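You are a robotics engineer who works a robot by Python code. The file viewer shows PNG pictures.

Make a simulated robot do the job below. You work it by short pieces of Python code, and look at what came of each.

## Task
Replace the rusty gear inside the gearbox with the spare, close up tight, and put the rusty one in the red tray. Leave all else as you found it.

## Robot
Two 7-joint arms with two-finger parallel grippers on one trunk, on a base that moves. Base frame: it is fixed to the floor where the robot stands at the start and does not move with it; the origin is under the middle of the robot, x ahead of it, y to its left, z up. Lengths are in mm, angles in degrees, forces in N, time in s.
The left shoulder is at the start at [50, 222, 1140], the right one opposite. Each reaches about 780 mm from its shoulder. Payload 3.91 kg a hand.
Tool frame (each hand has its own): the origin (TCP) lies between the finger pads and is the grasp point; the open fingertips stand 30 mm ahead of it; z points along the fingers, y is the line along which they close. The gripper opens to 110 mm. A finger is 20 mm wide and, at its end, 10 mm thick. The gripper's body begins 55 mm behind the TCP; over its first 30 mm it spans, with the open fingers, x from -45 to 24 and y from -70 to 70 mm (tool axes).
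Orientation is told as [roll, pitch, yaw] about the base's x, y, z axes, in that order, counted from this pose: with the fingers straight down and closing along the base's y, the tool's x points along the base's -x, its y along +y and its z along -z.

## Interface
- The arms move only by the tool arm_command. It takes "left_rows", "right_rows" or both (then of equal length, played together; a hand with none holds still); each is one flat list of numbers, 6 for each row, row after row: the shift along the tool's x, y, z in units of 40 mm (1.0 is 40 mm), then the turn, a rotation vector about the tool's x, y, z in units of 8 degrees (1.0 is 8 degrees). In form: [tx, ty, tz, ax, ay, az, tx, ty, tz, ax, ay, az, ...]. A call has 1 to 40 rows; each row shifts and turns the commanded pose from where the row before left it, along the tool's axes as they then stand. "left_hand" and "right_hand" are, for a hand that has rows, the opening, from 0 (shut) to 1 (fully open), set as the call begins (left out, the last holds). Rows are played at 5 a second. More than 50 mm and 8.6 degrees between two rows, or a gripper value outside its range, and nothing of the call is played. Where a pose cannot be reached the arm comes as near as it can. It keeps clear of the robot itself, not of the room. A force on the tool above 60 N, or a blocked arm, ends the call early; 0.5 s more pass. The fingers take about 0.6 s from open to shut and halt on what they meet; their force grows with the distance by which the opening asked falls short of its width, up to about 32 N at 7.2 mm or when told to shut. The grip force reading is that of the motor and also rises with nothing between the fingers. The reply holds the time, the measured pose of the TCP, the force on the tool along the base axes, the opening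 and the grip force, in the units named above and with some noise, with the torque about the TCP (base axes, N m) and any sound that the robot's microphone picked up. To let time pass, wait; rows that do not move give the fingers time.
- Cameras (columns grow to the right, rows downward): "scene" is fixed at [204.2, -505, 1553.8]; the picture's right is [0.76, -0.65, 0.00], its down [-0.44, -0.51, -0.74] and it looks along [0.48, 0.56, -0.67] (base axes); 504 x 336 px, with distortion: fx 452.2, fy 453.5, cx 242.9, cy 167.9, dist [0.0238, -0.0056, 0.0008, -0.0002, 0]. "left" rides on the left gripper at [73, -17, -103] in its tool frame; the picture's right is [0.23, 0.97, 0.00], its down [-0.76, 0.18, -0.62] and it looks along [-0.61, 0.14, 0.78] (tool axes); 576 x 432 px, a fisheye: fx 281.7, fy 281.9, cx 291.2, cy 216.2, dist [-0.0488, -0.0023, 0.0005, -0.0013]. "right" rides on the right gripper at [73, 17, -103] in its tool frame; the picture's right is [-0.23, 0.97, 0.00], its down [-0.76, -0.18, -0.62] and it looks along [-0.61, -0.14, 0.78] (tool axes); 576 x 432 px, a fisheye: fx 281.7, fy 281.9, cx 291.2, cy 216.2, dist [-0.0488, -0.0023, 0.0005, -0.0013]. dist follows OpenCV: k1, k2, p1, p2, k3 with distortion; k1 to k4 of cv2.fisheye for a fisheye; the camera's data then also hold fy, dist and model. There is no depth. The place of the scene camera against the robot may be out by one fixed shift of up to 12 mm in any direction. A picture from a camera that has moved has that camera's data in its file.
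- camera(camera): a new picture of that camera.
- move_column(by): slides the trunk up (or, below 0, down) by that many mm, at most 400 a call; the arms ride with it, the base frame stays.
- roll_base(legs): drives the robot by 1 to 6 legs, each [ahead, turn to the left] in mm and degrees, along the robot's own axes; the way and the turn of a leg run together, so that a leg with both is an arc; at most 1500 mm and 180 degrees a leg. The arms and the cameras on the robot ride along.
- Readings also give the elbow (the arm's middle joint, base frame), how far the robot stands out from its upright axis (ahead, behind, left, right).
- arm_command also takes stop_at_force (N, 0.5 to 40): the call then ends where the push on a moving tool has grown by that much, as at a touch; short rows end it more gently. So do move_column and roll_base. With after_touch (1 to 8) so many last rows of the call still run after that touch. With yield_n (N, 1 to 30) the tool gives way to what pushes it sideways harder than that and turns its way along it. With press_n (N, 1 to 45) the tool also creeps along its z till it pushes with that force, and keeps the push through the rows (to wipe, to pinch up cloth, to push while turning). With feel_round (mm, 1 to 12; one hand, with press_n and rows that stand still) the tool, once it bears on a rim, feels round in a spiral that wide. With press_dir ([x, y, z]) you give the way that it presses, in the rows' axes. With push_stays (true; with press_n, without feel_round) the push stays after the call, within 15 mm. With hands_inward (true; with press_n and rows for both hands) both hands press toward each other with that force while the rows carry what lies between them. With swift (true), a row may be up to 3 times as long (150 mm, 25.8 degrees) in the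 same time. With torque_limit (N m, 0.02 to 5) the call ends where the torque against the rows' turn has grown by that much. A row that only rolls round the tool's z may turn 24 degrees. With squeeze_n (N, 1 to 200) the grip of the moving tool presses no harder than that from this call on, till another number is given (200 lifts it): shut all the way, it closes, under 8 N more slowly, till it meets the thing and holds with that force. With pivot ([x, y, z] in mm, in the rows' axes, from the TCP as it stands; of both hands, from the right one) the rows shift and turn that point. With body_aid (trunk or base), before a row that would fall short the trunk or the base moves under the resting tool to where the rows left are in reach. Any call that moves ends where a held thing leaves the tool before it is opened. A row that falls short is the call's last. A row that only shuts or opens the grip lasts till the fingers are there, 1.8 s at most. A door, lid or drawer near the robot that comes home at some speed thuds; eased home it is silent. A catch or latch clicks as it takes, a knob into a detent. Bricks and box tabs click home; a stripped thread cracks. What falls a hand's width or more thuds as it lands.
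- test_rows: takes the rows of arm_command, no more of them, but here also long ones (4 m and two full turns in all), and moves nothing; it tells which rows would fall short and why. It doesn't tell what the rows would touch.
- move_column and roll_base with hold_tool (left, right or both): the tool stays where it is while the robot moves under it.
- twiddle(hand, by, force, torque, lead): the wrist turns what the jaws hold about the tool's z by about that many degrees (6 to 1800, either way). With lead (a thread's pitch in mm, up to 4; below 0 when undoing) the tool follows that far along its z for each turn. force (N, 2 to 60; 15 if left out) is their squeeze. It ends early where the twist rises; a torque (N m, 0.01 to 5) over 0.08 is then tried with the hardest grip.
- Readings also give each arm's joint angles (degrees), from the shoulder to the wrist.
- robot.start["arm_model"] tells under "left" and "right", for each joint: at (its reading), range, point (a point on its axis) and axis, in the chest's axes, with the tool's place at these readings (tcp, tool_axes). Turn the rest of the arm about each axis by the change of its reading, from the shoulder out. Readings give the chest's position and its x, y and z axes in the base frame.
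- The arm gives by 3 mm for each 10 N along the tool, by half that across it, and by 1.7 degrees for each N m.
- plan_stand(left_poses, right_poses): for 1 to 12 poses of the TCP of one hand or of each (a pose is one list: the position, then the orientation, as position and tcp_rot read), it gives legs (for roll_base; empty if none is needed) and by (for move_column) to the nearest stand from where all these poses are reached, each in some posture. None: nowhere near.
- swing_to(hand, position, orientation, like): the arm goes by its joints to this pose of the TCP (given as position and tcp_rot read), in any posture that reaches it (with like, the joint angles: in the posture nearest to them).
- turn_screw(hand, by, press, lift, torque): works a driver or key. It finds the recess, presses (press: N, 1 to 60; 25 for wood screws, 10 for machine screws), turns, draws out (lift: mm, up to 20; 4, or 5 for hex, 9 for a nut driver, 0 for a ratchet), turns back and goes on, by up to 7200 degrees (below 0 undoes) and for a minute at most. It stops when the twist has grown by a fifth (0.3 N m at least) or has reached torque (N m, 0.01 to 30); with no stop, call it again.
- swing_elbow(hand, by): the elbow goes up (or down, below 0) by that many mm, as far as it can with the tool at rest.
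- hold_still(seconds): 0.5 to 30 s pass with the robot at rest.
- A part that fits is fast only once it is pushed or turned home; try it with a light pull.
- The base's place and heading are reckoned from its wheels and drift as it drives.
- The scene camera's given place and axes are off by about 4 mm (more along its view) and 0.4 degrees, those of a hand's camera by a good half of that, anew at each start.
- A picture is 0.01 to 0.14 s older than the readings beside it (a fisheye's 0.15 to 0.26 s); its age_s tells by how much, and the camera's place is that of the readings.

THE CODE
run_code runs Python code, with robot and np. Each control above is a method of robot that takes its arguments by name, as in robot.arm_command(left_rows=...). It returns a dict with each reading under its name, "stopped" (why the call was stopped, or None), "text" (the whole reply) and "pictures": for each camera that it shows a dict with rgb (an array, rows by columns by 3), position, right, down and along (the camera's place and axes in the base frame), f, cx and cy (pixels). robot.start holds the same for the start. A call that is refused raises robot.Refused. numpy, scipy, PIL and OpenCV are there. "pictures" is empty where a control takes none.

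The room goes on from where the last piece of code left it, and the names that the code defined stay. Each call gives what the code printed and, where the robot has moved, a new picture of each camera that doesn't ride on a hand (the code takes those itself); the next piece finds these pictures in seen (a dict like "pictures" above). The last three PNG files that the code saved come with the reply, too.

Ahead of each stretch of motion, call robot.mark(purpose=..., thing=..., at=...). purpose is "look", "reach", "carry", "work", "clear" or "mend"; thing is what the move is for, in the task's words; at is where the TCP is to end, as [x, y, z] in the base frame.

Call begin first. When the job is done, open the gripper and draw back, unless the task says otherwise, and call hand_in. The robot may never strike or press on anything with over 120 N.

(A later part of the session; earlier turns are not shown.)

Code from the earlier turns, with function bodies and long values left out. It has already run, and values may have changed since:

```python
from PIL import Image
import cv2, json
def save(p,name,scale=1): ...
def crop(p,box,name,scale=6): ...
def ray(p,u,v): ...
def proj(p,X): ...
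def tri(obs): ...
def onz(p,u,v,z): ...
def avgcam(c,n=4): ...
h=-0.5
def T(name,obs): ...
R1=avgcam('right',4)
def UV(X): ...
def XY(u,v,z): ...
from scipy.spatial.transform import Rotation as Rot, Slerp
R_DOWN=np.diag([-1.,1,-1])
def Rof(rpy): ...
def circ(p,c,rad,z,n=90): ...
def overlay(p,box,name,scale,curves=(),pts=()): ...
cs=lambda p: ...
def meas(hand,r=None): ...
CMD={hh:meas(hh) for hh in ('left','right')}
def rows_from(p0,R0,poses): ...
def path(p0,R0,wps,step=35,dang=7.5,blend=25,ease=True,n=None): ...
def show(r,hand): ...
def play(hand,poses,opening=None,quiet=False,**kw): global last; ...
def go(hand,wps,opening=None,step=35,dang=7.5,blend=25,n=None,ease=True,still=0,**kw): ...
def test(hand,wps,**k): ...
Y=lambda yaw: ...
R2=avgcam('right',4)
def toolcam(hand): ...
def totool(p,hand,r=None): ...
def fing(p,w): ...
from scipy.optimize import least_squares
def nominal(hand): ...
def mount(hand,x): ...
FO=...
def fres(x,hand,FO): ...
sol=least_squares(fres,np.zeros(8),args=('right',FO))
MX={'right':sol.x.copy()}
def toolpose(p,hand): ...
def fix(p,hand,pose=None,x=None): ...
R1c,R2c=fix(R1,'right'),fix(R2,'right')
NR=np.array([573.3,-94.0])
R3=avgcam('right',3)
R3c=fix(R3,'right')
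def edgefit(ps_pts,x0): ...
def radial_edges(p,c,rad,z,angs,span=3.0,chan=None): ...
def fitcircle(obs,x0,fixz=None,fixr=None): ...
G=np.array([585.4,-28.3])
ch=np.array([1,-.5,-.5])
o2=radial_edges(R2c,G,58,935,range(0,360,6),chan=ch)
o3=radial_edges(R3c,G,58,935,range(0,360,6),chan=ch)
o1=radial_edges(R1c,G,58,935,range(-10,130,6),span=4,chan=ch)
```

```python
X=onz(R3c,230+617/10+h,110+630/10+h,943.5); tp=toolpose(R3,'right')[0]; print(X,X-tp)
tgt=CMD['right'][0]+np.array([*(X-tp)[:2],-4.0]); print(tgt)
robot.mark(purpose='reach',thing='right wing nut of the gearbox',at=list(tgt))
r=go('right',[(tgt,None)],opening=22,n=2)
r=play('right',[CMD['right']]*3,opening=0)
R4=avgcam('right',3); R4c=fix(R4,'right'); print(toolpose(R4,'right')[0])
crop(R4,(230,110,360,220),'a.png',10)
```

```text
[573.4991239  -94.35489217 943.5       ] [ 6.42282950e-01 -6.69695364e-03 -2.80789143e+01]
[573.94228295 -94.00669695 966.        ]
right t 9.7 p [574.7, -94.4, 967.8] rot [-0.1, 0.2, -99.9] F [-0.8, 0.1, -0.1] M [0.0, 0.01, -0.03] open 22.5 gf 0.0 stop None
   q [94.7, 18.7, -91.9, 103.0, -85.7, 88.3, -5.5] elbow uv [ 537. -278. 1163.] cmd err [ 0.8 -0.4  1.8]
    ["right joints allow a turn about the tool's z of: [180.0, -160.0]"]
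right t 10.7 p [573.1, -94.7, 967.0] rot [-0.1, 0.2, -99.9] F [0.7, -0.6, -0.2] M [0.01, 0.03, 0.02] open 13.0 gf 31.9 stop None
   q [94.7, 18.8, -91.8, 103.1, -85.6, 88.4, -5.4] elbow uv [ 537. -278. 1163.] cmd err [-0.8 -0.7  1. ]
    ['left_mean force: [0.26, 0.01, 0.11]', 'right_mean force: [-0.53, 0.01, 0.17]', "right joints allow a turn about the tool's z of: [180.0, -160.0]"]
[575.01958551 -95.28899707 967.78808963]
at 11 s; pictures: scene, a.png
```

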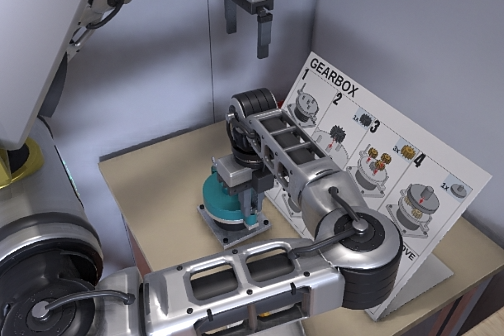

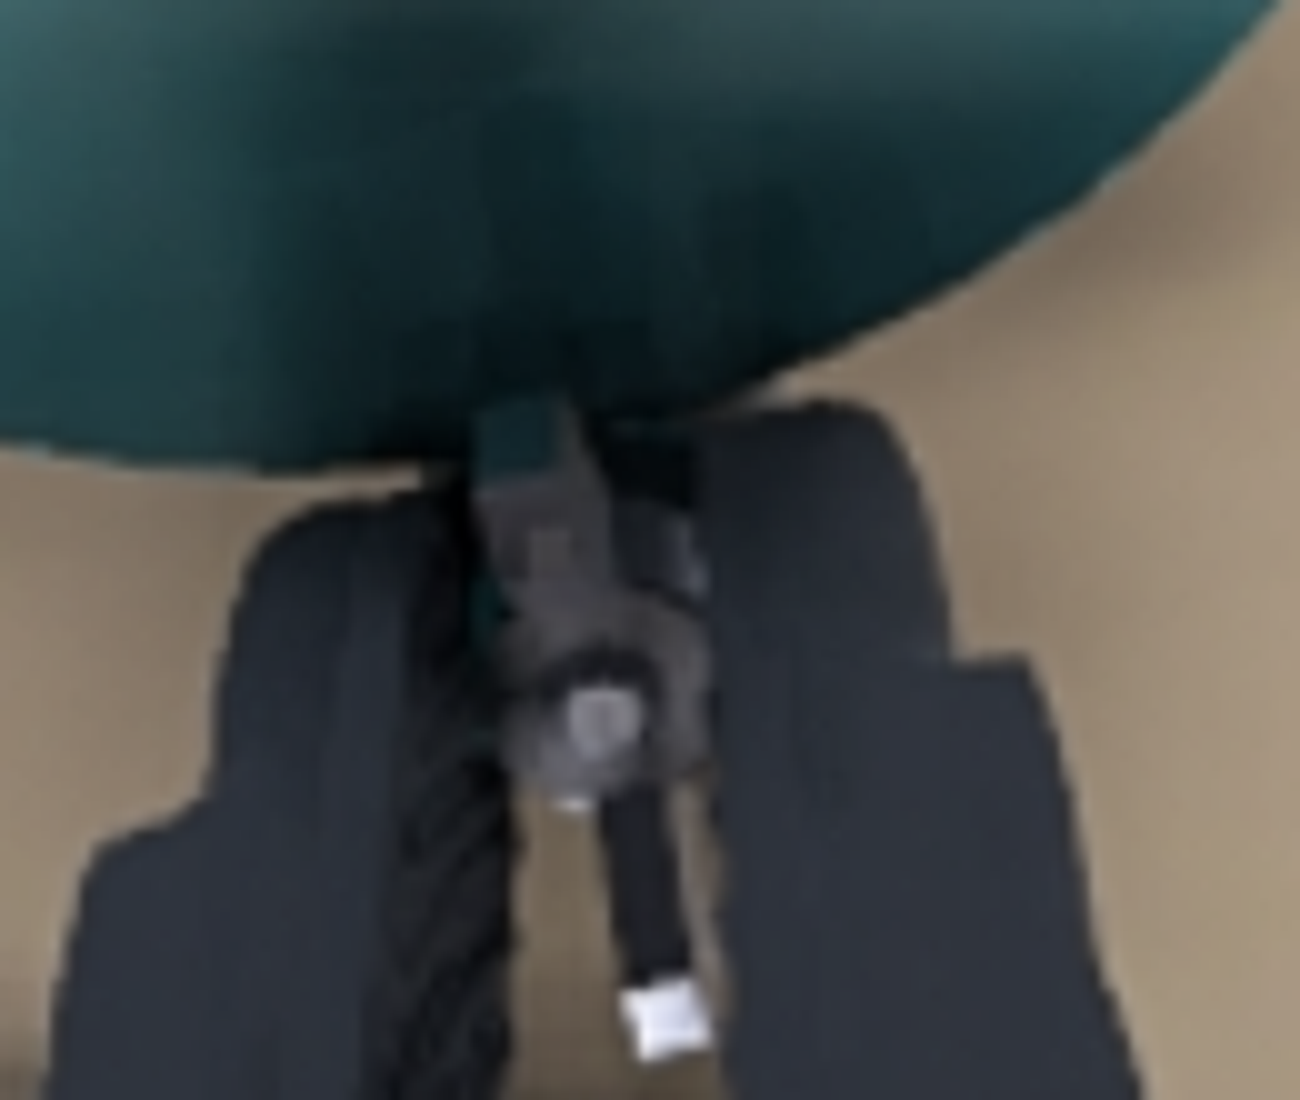

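```python
def yawof(R):
    M=R@R_DOWN; return np.degrees(np.arctan2(M[1,0],M[0,0]))
def twist(hand,deg,dz=0,maxstep=22,opening=None,still=0,pre=0,dxy=(0,0),**kw):
    p,R=CMD[hand]; n=max(3,int(np.ceil(abs(deg)/maxstep+1.0)))
    w=np.ones(n); w[0]=w[-1]=.5; f=np.cumsum(w)/w.sum()
    ps=[(p,R)]*pre+[(p+np.array([dxy[0]*t,dxy[1]*t,dz*t]),Rot.from_euler('z',deg*t,degrees=True).as_matrix()@R) for t in f]
    return play(hand,ps+[ps[-1]]*still,opening,**kw)
robot.mark(purpose='work',thing='right wing nut of the gearbox',at=list(CMD['right'][0]))
try:
    r=twist('right',150,dz=0.5,maxstep=16,still=2)
except robot.Refused as e:
    print('refused',e)
R5=avgcam('right',3); R5c=fix(R5,'right'); print(toolpose(R5,'right')[0])
crop(R5,(230,110,360,220),'a.png',10); save(R5,'right.png',2)
```

```text
right t 13.4 p [573.2, -94.6, 967.4] rot [0.4, 0.0, 50.4] F [-0.5, 3.3, 1.7] M [0.0, 0.05, 0.0] open 13.0 gf 32.0 stop None
   q [93.4, 18.7, -89.8, 103.0, -86.3, 90.4, -155.7] elbow uv [ 534. -280. 1150.] cmd err [-0.7 -0.6  0.9]
    ['left_mean force: [0.29, -0.17, 0.39]', 'right_mean force: [-0.38, 3.85, 2.0]', "right joints allow a turn about the tool's z of: [330.0, -10.0]"]
[573.96321124 -94.26682654 967.57462912]
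at 13 s; pictures: scene, a.png, right.png
```

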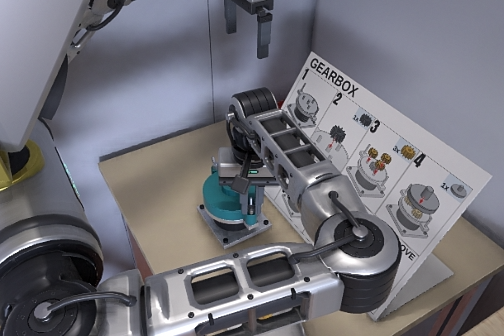

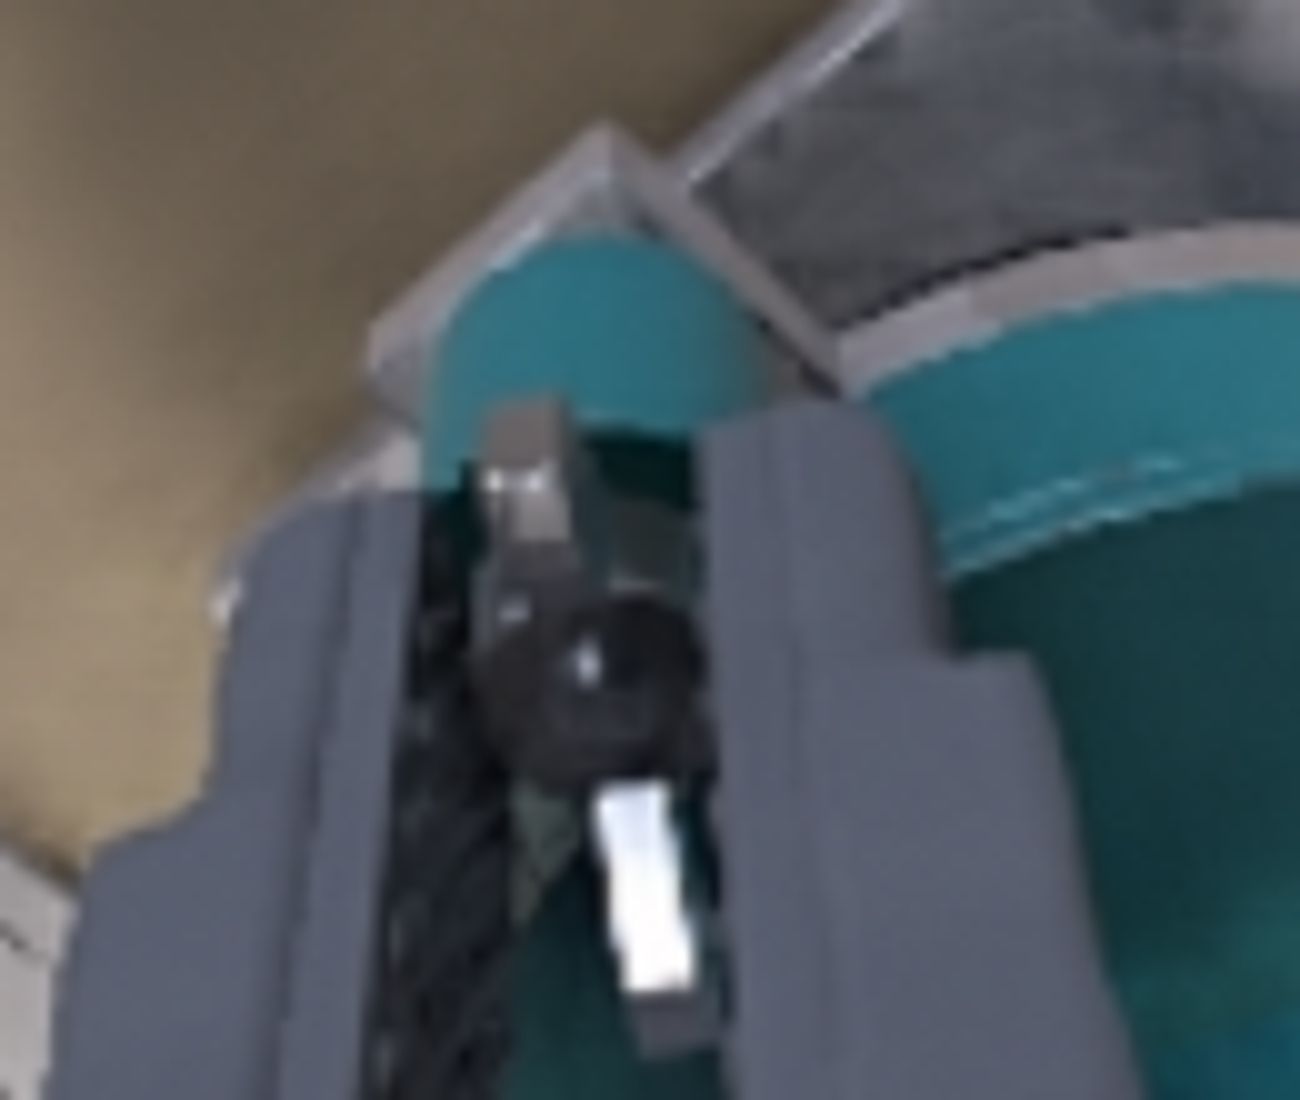

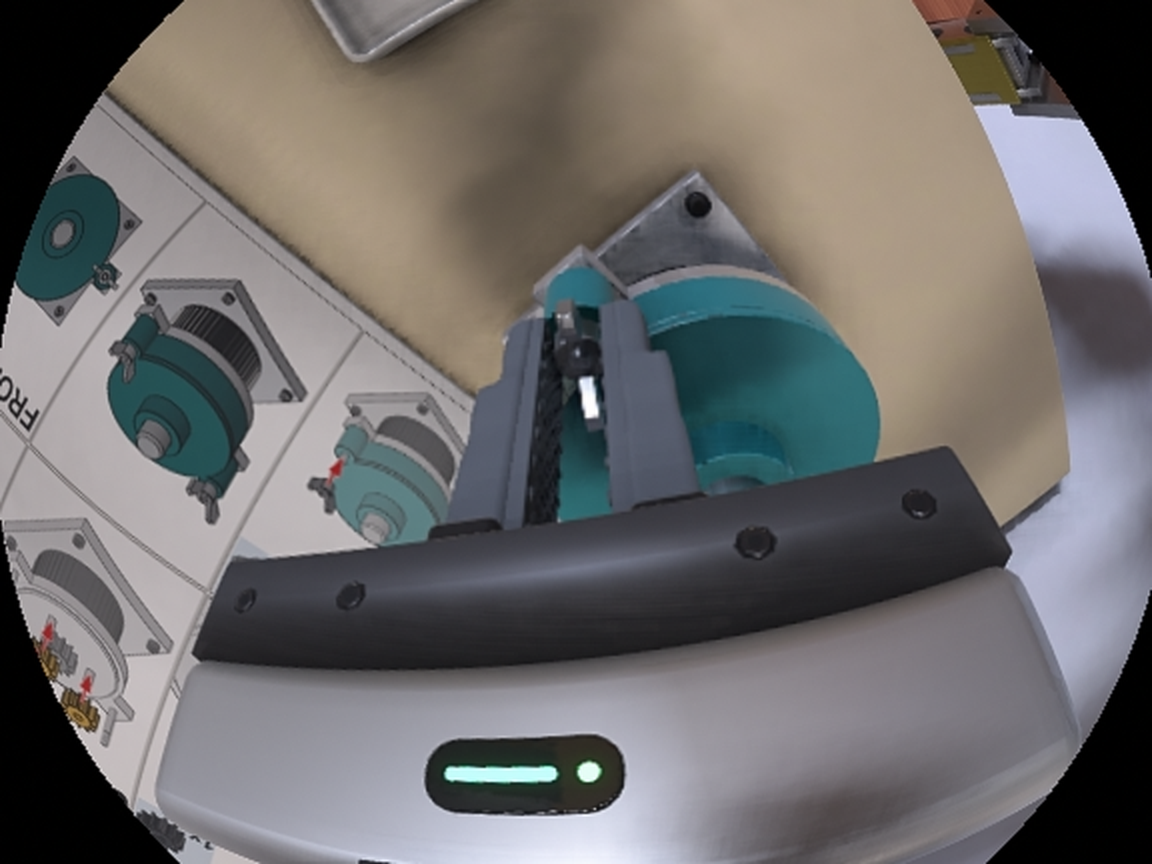

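```python
def mf(r,hand): return np.array(r[hand+'_mean force'])
r=twist('right',-180,dz=0.6,opening=42,pre=1,dxy=(0,0.3))
r=twist('right',180,dz=1.25+1.0,opening=0,pre=2,still=3)
R6=avgcam('right',2); crop(R6,(230,110,360,220),'a.png',8)
```

```text
right t 16.7 p [573.1, -94.4, 968.2] rot [0.0, 0.0, -130.3] F [0.3, -0.5, 0.1] M [0.04, 0.03, 0.03] open 41.9 gf 0.1 stop None
   q [97.7, 18.6, -94.0, 103.1, -83.2, 86.8, 24.7] elbow uv [ 532. -279. 1176.] cmd err [-0.8 -0.7  1.1]
    ["right joints allow a turn about the tool's z of: [150.0, -190.0]"]
right t 20.2 p [573.2, -94.7, 968.7] rot [0.1, -0.5, 50.4] F [3.1, 2.7, -1.9] M [0.13, -0.19, -0.04] open 12.8 gf 32.0 stop None
   q [92.6, 18.9, -88.6, 103.3, -87.1, 91.1, -155.5] elbow uv [ 535. -279. 1151.] cmd err [-0.7 -1.  -0.6]
    ['left_mean force: [-0.03, -0.17, -0.45]', 'right_mean force: [3.23, 3.96, -2.82]', "right joints allow a turn about the tool's z of: [330.0, -10.0]"]
at 20 s; pictures: scene, a.png
```

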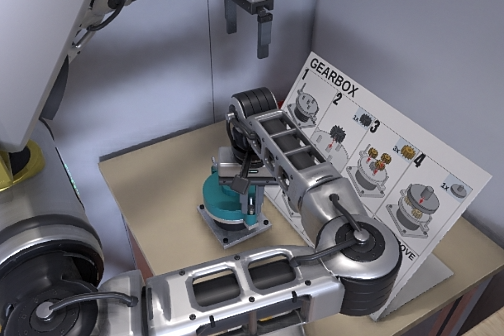

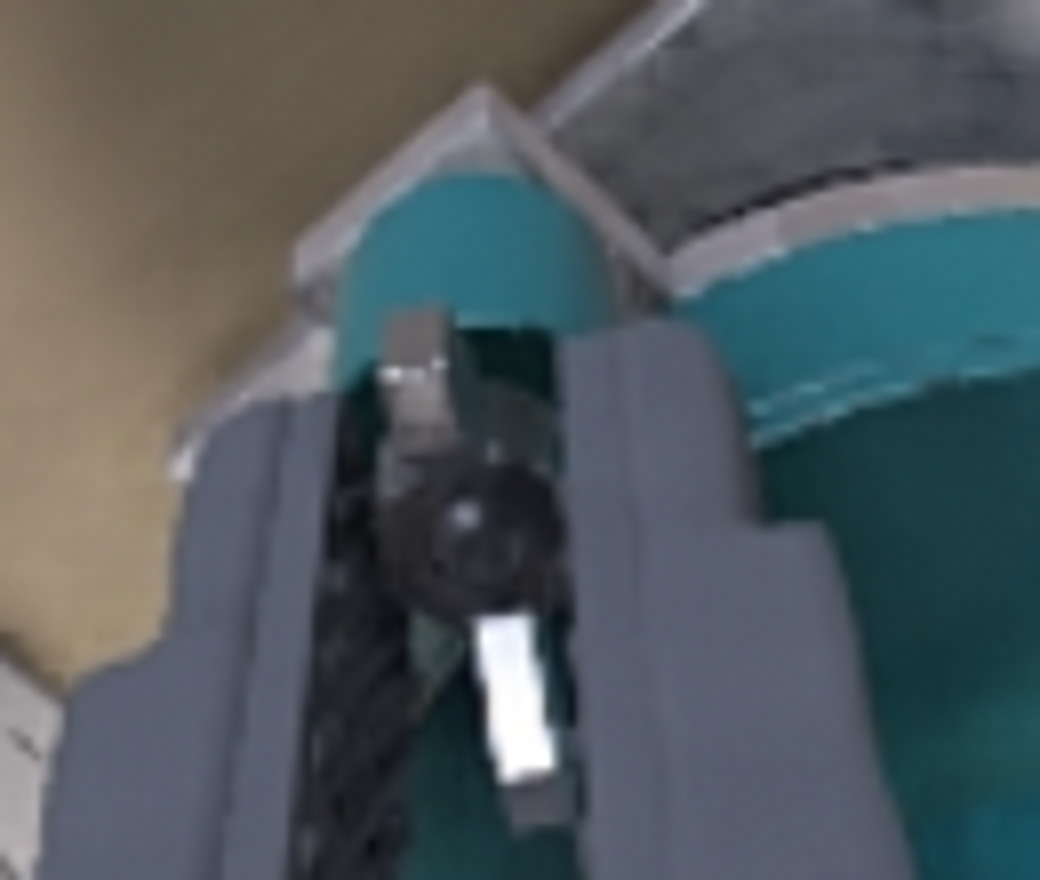

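```python
LOG=[]
def undo(hand,nmax,half=0.625,pull=1.5,first_dz=None,dxy=(0,0)):
    for i in range(nmax):
        r=twist(hand,-180,dz=-pull if (first_dz is None or i>0) else first_dz,opening=42,pre=1,dxy=dxy if i==0 else (0,0),quiet=True)
        if r['stopped']: show(r,hand); return False
        z0=r[hand+'_position'][2]
        r=twist(hand,180,dz=half+pull,opening=0,pre=2,still=3,quiet=True)
        F=mf(r,hand); p=robot.camera(camera=hand)['pictures'][hand]; LOG.append(p)
        print(i,r['t'],'cmd',CMD[hand][0].round(2),'z',z0,r[hand+'_position'],'F',F,'M',r[hand+'_moment'],'open',r[hand+'_opening'],r['stopped'],[l for l in r['text'].split('\n') if 'sound' in l or 'heard' in l])
        if r['stopped']: return False
        if F[2]>-1.3: return True
    return False
def strip(ps,box,name,scale=6,cols=4):
    ims=[np.array(Image.fromarray(p['rgb']).crop(box).resize(((box[2]-box[0])*scale,(box[3]-box[1])*scale),Image.BICUBIC)) for p in ps]
    while len(ims)%cols and len(ims)>cols: ims.append(ims[0]*0)
    Image.fromarray(np.vstack([np.hstack(ims[i:i+cols]) for i in range(0,len(ims),cols)])).save(name)
LOG=[R5,R6]
print(undo('right',3,first_dz=-2.0,dxy=(0.3,0.4)))
strip(LOG,(265,115,320,220),'a.png',6,5)
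```

```text
0 26.9 cmd [574.24 -93.31 969.48] z 968.4 [572.9, -93.0, 969.3] F [ 3.73  4.48 -2.45] M [0.05, 0.0, -0.02] open 13.0 None []
1 33.5 cmd [574.24 -93.31 970.1 ] z 968.7 [573.5, -95.0, 970.0] F [ 0.3   3.12 -0.06] M [-0.03, 0.01, 0.01] open 12.8 None []
True
at 34 s; pictures: scene, a.png
```

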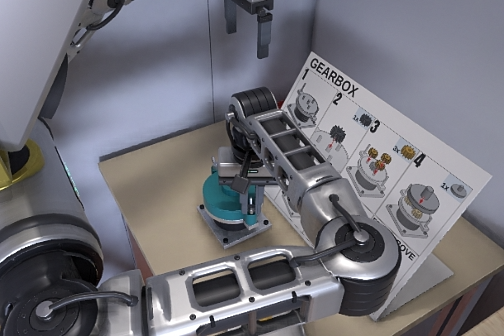

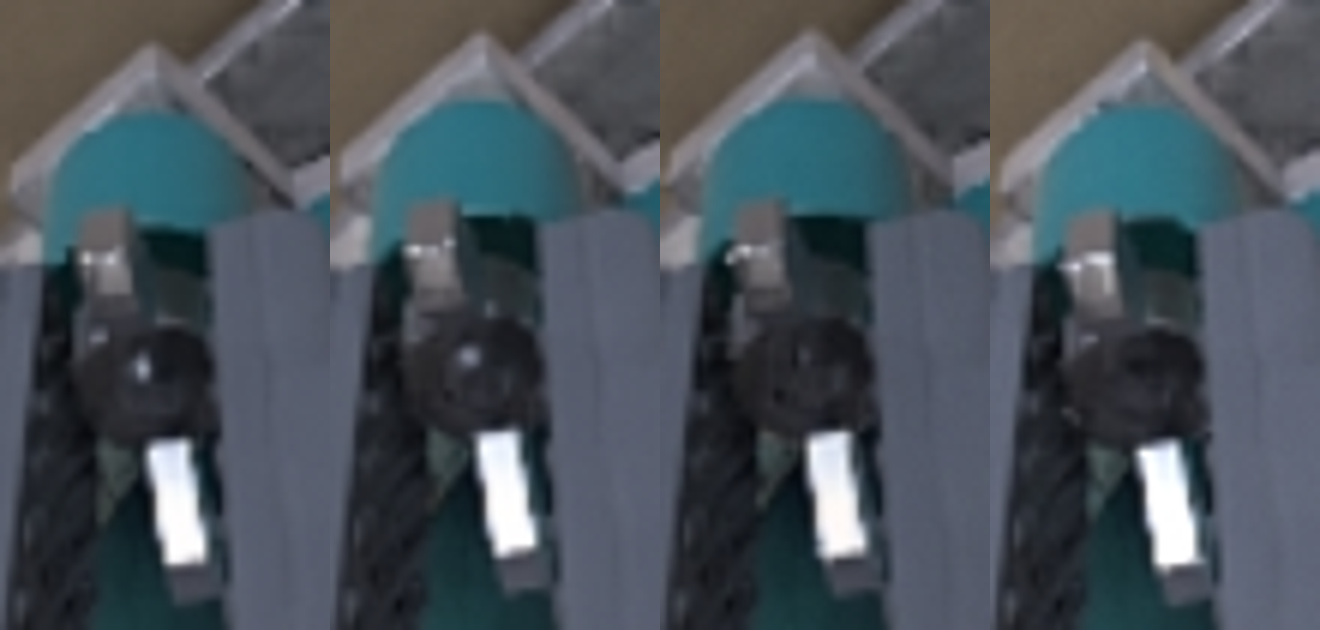

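```python
NUTR_OFF=(CMD['right'][0].copy(),CMD['right'][1].copy())
p=CMD['right'][0]
robot.mark(purpose='carry',thing='right wing nut of the gearbox',at=list(p+[0,0,20]))
r=go('right',[(p+[0,0.2,20],None)],n=5,stop_at_force=7)
R7=avgcam('right',3); crop(R7,(230,90,360,220),'a.png',8)
S2=avgcam('scene',3); crop(S2,(185,140,285,260),'b.png',8)
```

```text
right t 34.6 p [573.5, -95.0, 970.0] rot [0.3, -0.2, 50.2] F [1.0, 2.3, 0.0] M [-0.06, 0.01, -0.01] open 12.8 gf 31.9 stop stopped in row 3 (right hand): the force on the tool changed by as much as was asked; the commanded pose now lies on the row's line, as far along as the tool got
   q [91.9, 18.7, -88.0, 103.2, -87.6, 91.8, -155.2] elbow uv [ 538. -279. 1147.] cmd err [0. 0. 0.]
    ["right joints allow a turn about the tool's z of: [330.0, -10.0]", "stopped in row 3 (right hand): the force on the tool changed by as much as was asked; the commanded pose now lies on the row's line, as far along as the tool got"]
at 35 s; pictures: scene, a.png, b.png
```

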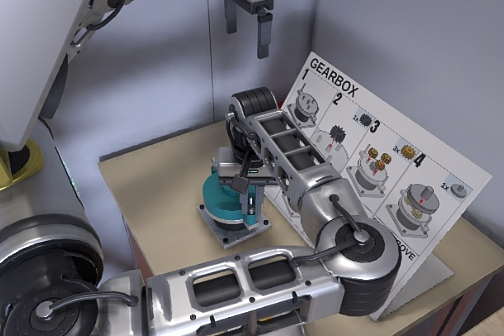

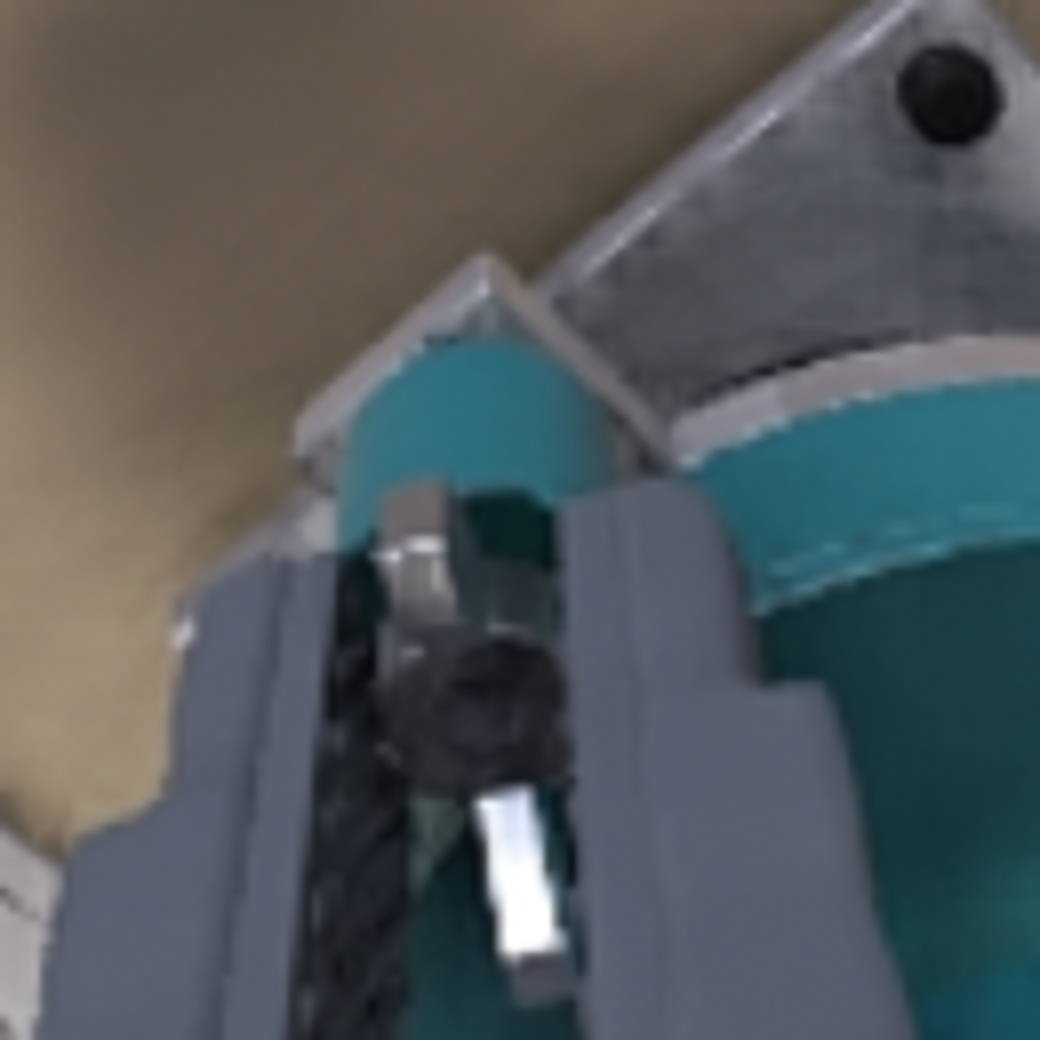

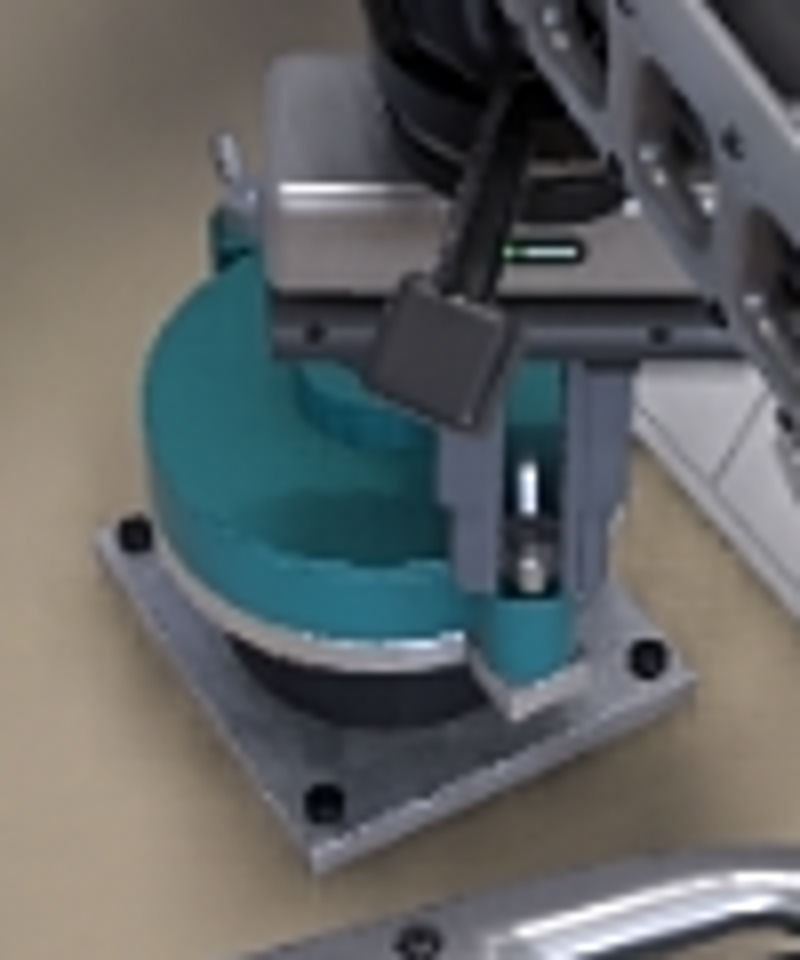

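```python
CMD['right']=(np.array([*NUTR_OFF[0][:2],969.6]),NUTR_OFF[1])
robot.mark(purpose='work',thing='right wing nut of the gearbox',at=list(CMD['right'][0]))
print(undo('right',3,half=0.55,pull=2.8,first_dz=-1.0))
strip(LOG[-5:],(265,115,320,220),'a.png',6,5)
```

```text
0 41.1 cmd [574.24 -93.31 971.95] z 968.0 [573.7, -94.4, 969.4] F [ 1.63  6.08 -5.29] M [0.05, -0.05, -0.04] open 12.8 None []
1 47.8 cmd [574.24 -93.31 972.5 ] z 969.1 [575.1, -93.6, 968.7] F [ 3.6   4.87 -5.76] M [0.06, -0.08, -0.01] open 13.1 None []
2 55.1 cmd [574.24 -93.31 973.05] z 969.5 [574.2, -93.6, 970.0] F [ 3.27  5.08 -5.15] M [0.08, -0.05, -0.02] open 12.9 None []
False
at 55 s; pictures: scene, a.png
```

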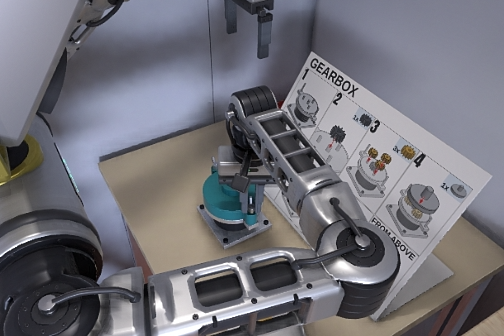

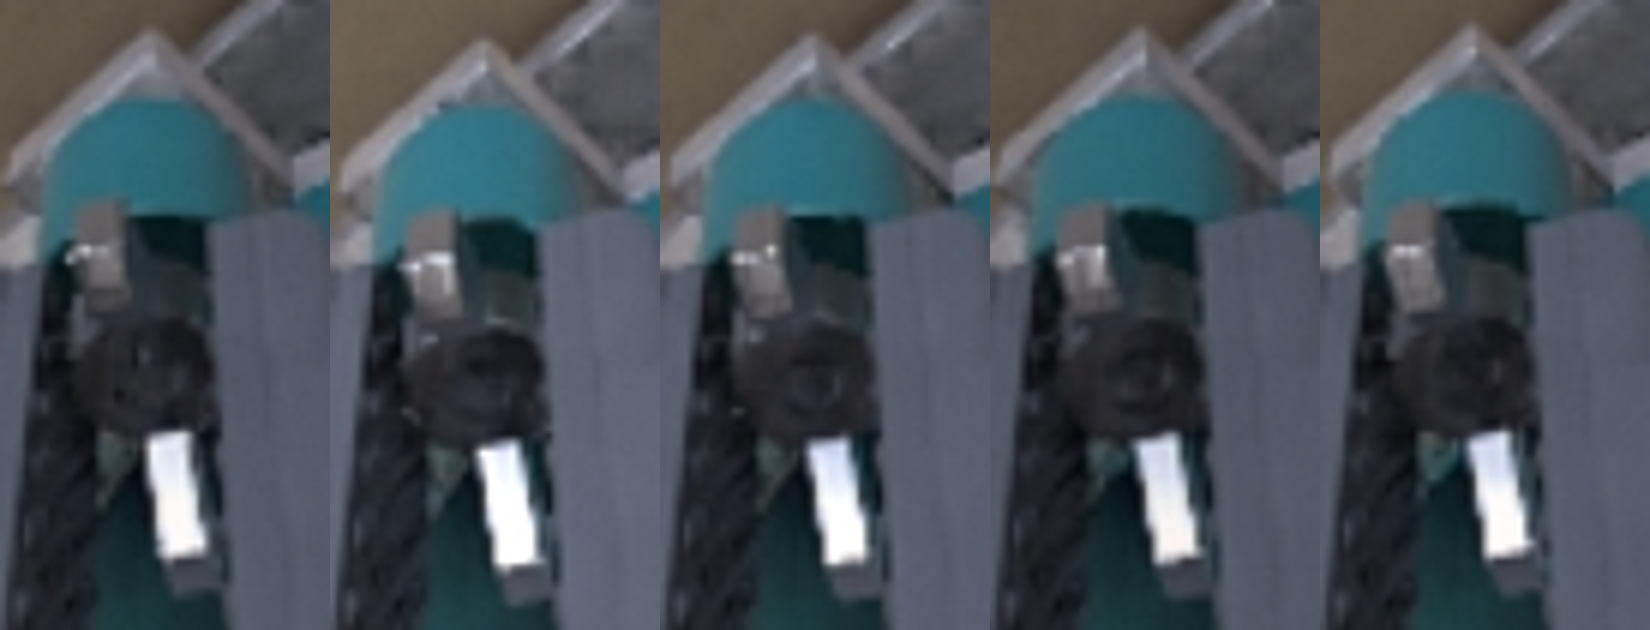

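```python
def undo(hand,nmax,half=0.5,pull=2.8,first_dz=None,dxy=(0,0),back=180,fwd=179.3):
    for i in range(nmax):
        r=twist(hand,-back+(180-fwd),dz=-pull if (first_dz is None or i>0) else first_dz,opening=42,pre=1,dxy=dxy if i==0 else (0,0),quiet=True)
        if r['stopped']: show(r,hand); return False
        z0=r[hand+'_position'][2]
        r=twist(hand,fwd,dz=half+pull,opening=0,pre=2,still=2,quiet=True)
        F=mf(r,hand); p=robot.camera(camera=hand)['pictures'][hand]; LOG.append(p)
        print(i,r['t'],'cmd',CMD[hand][0].round(2),'z',z0,r[hand+'_position'],r[hand+'_tcp_rot'],'F',F,'M',r[hand+'_moment'],'open',r[hand+'_opening'],r['stopped'],[l for l in r['text'].split('\n') if 'sound' in l or 'heard' in l])
        if r['stopped']: return False
        if F[2]>-2.0: return True
    return False
print(undo('right',5,half=0.5,dxy=(0.25,0.35)))
strip(LOG[-5:],(265,115,320,220),'a.png',6,5)
```

```text
0 61.9 cmd [574.49 -92.96 973.55] z 971.9 [573.4, -94.5, 971.4] [0.0, 0.1, 50.2] F [ 1.17  2.77 -6.11] M [0.02, -0.01, -0.06] open 12.6 None []
1 68.3 cmd [574.49 -92.96 974.05] z 971.2 [574.8, -93.9, 975.6] [0.2, 0.1, 50.3] F [ 0.3   0.59 -0.15] M [0.02, 0.02, 0.03] open 12.7 None []
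True
at 68 s; pictures: scene, a.png
```

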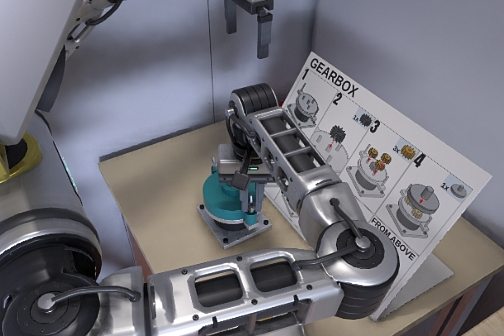

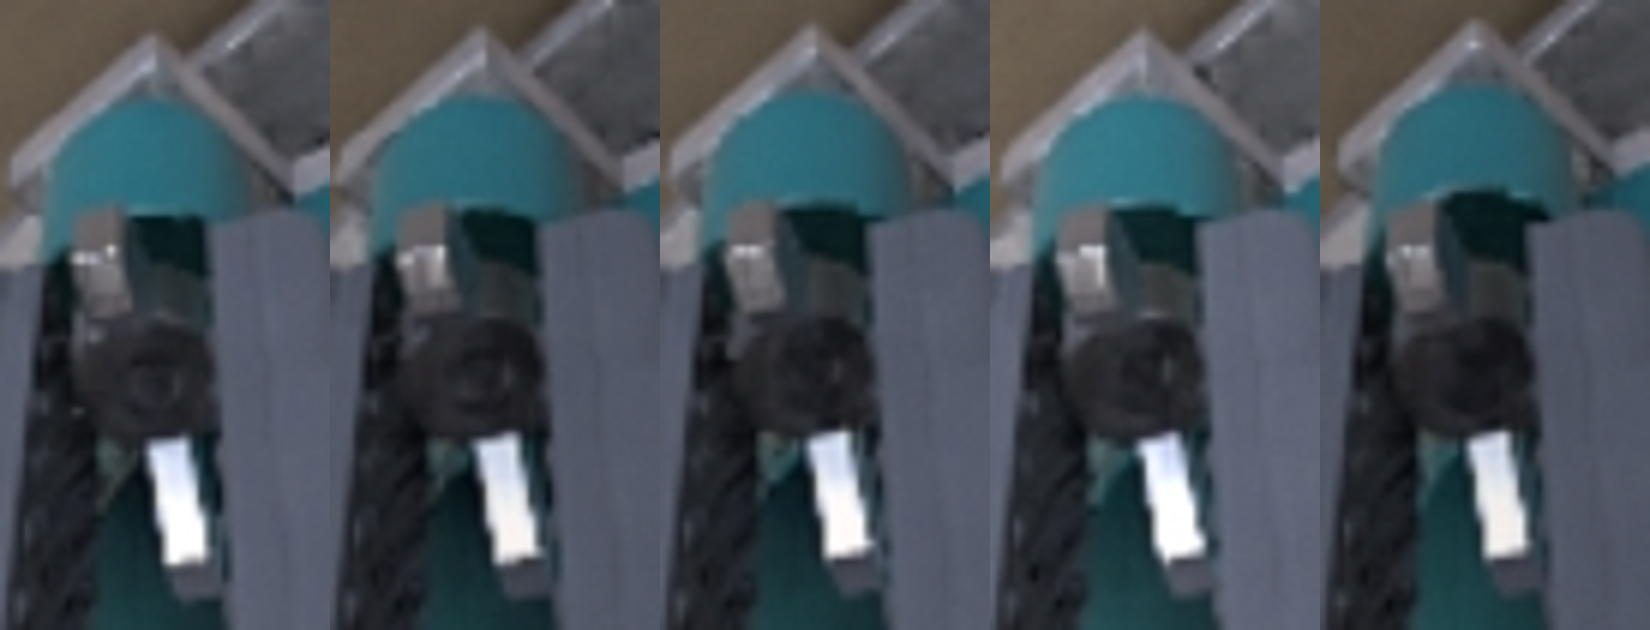

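```python
NUTR_OFF=(CMD['right'][0].copy(),CMD['right'][1].copy())
p=CMD['right'][0]
test('right',[(XY(579,75,1020),Y(-10)),(XY(480,240,1020),None),(XY(480,240,900),None)],step=45)
test('right',[(XY(579,75,1020),Y(-10)),(XY(458,95,1020),None),(XY(458,95,900),None)],step=45)
test('right',[(XY(579,7,1000),None),(XY(460,-35,1000),None),(XY(460,-35,880),None)],step=45)
robot.mark(purpose='carry',thing='right wing nut of the gearbox',at=list(p+[0,0,22]))
r=go('right',[(p+[0,0,22],None)],n=5,stop_at_force=7)
R7=avgcam('right',3); crop(R7,(230,90,360,220),'a.png',8)
S2=avgcam('scene',3); crop(S2,(185,140,285,260),'b.png',8)
```

```text
17 right hand would fall short: row 14, 16 (row 14: joint 2 at its end (1 is at the shoulder); short by 27.0 mm and 0.0 degrees; no clear posture reaches the last pose from here; it does with the tool turned by [12.0, 9.0, 0.0] degrees about the base axes; with body_aid the robot looks for a place from which the rows are in reach)
16 every row is in reach
9 every row is in reach
right t 69.8 p [573.5, -96.4, 997.2] rot [0.1, 0.1, 50.1] F [0.7, 0.2, 0.6] M [0.01, 0.01, 0.0] open 12.7 gf 31.6 stop None
   q [89.8, 18.1, -82.3, 102.6, -88.4, 97.6, -155.2] elbow uv [ 536. -276. 1147.] cmd err [-1.  -3.4  1.1]
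    ["right joints allow a turn about the tool's z of: [330.0, -10.0]"]
at 70 s; pictures: scene, a.png, b.png
```

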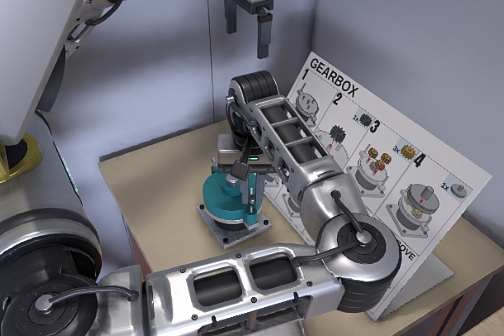

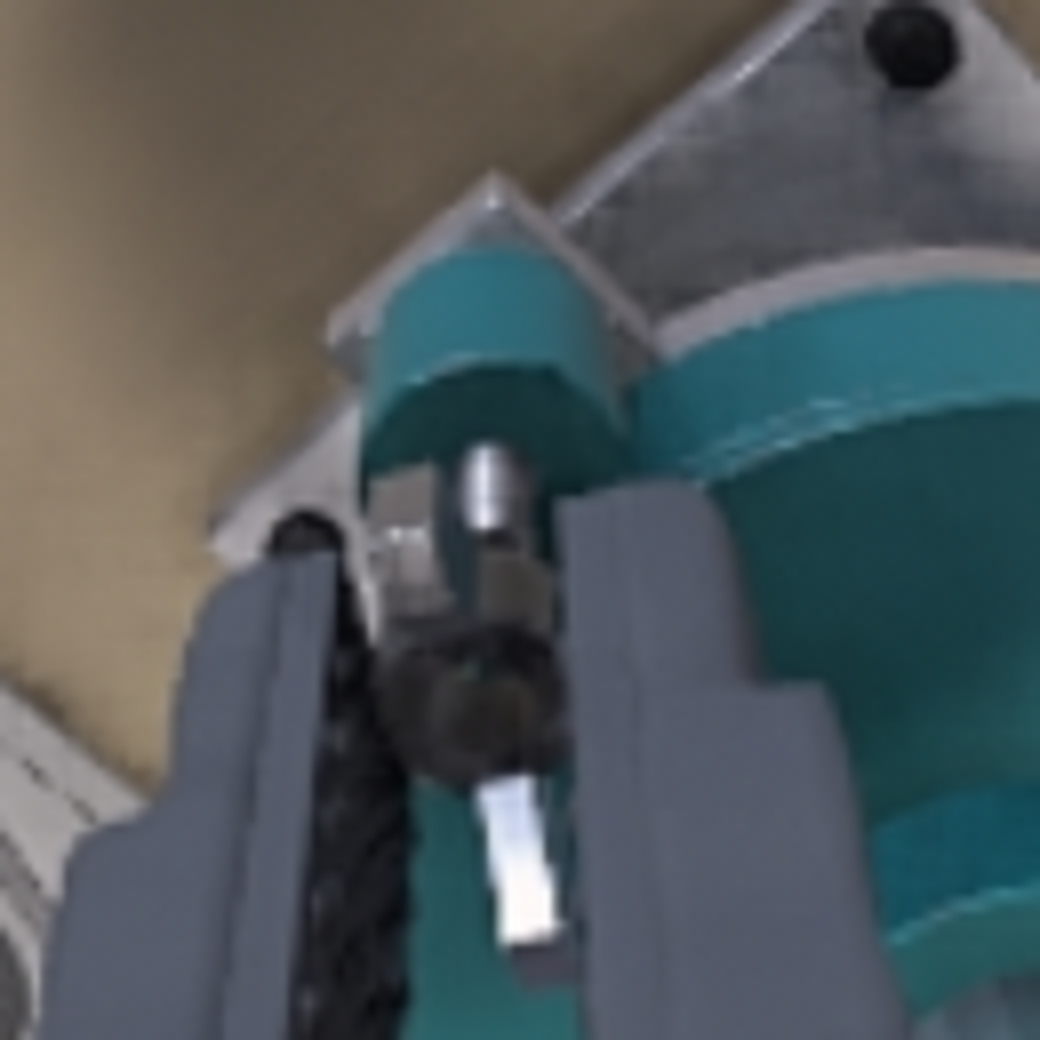

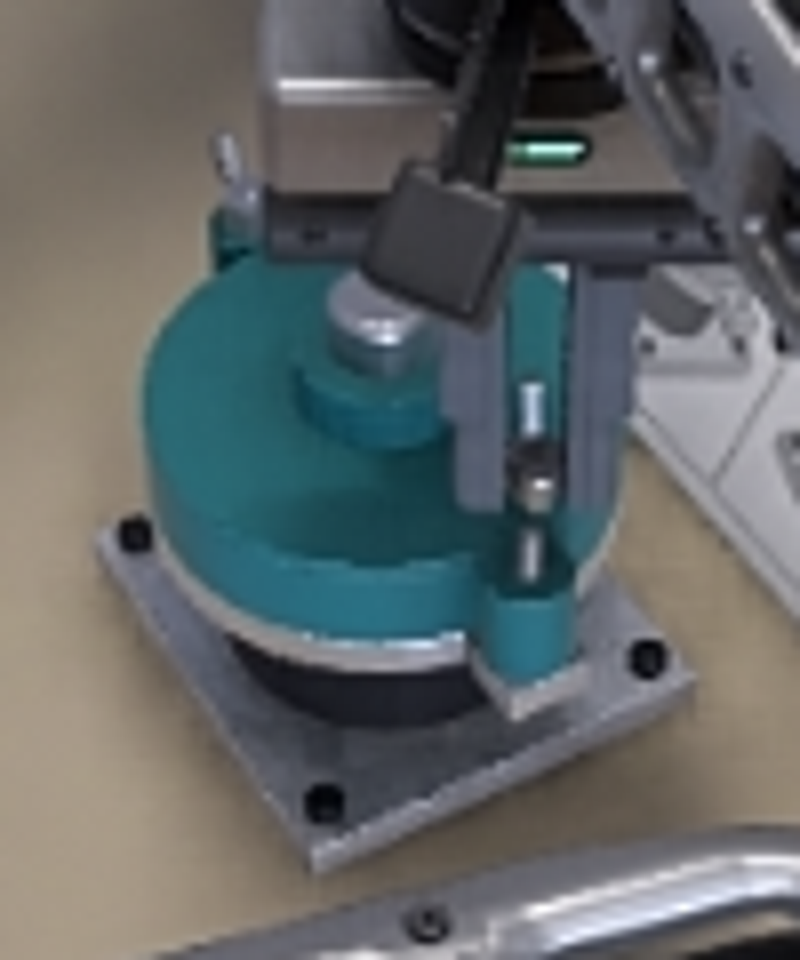

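```python
test('right',[(XY(579,75,1020),Y(-10)),(XY(464,178,1010),None),(XY(464,178,895),None)],step=45)
PA=XY(482,-45,0)[:2]
robot.mark(purpose='carry',thing='right wing nut of the gearbox',at=[*PA,885])
r=go('right',[([*PA,990],Y(0)),([*PA,897],Y(-10))],blend=45)
R8=avgcam('right',3); save(R8,'right.png',2)
r=go('right',[([*PA,877],None)],n=10,ease=False,stop_at_force=2.5)
R9=avgcam('right',3); crop(R9,(230,90,360,220),'a.png',8)
```

```text
16 every row is in reach
right t 72.6 p [465.6, -129.8, 896.8] rot [0.1, 0.2, -9.8] F [0.6, -0.2, -1.1] M [-0.01, -0.02, 0.01] open 12.7 gf 31.9 stop None
   q [79.2, 30.0, -91.6, 129.3, -101.5, 90.4, -80.4] elbow uv [ 509. -334. 1090.] cmd err [-1.3 -1.8 -0.2]
    ["right joints allow a turn about the tool's z of: [260.0, -90.0]"]
right t 75.2 p [465.9, -131.3, 880.1] rot [-0.1, 0.1, -9.7] F [0.2, -0.5, 0.3] M [0.0, 0.0, 0.03] open 12.7 gf 32.0 stop stopped in row 10 (right hand): the force on the tool changed by as much as was asked; the commanded pose now lies on the row's line, as far along as the tool got
   q [77.4, 30.2, -93.5, 128.4, -104.6, 89.0, -81.1] elbow uv [ 509. -334. 1080.] cmd err [0. 0. 0.]
    ["right joints allow a turn about the tool's z of: [260.0, -90.0]", "stopped in row 10 (right hand): the force on the tool changed by as much as was asked; the commanded pose now lies on the row's line, as far along as the tool got"]
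at 75 s; pictures: scene, right.png, a.png
```

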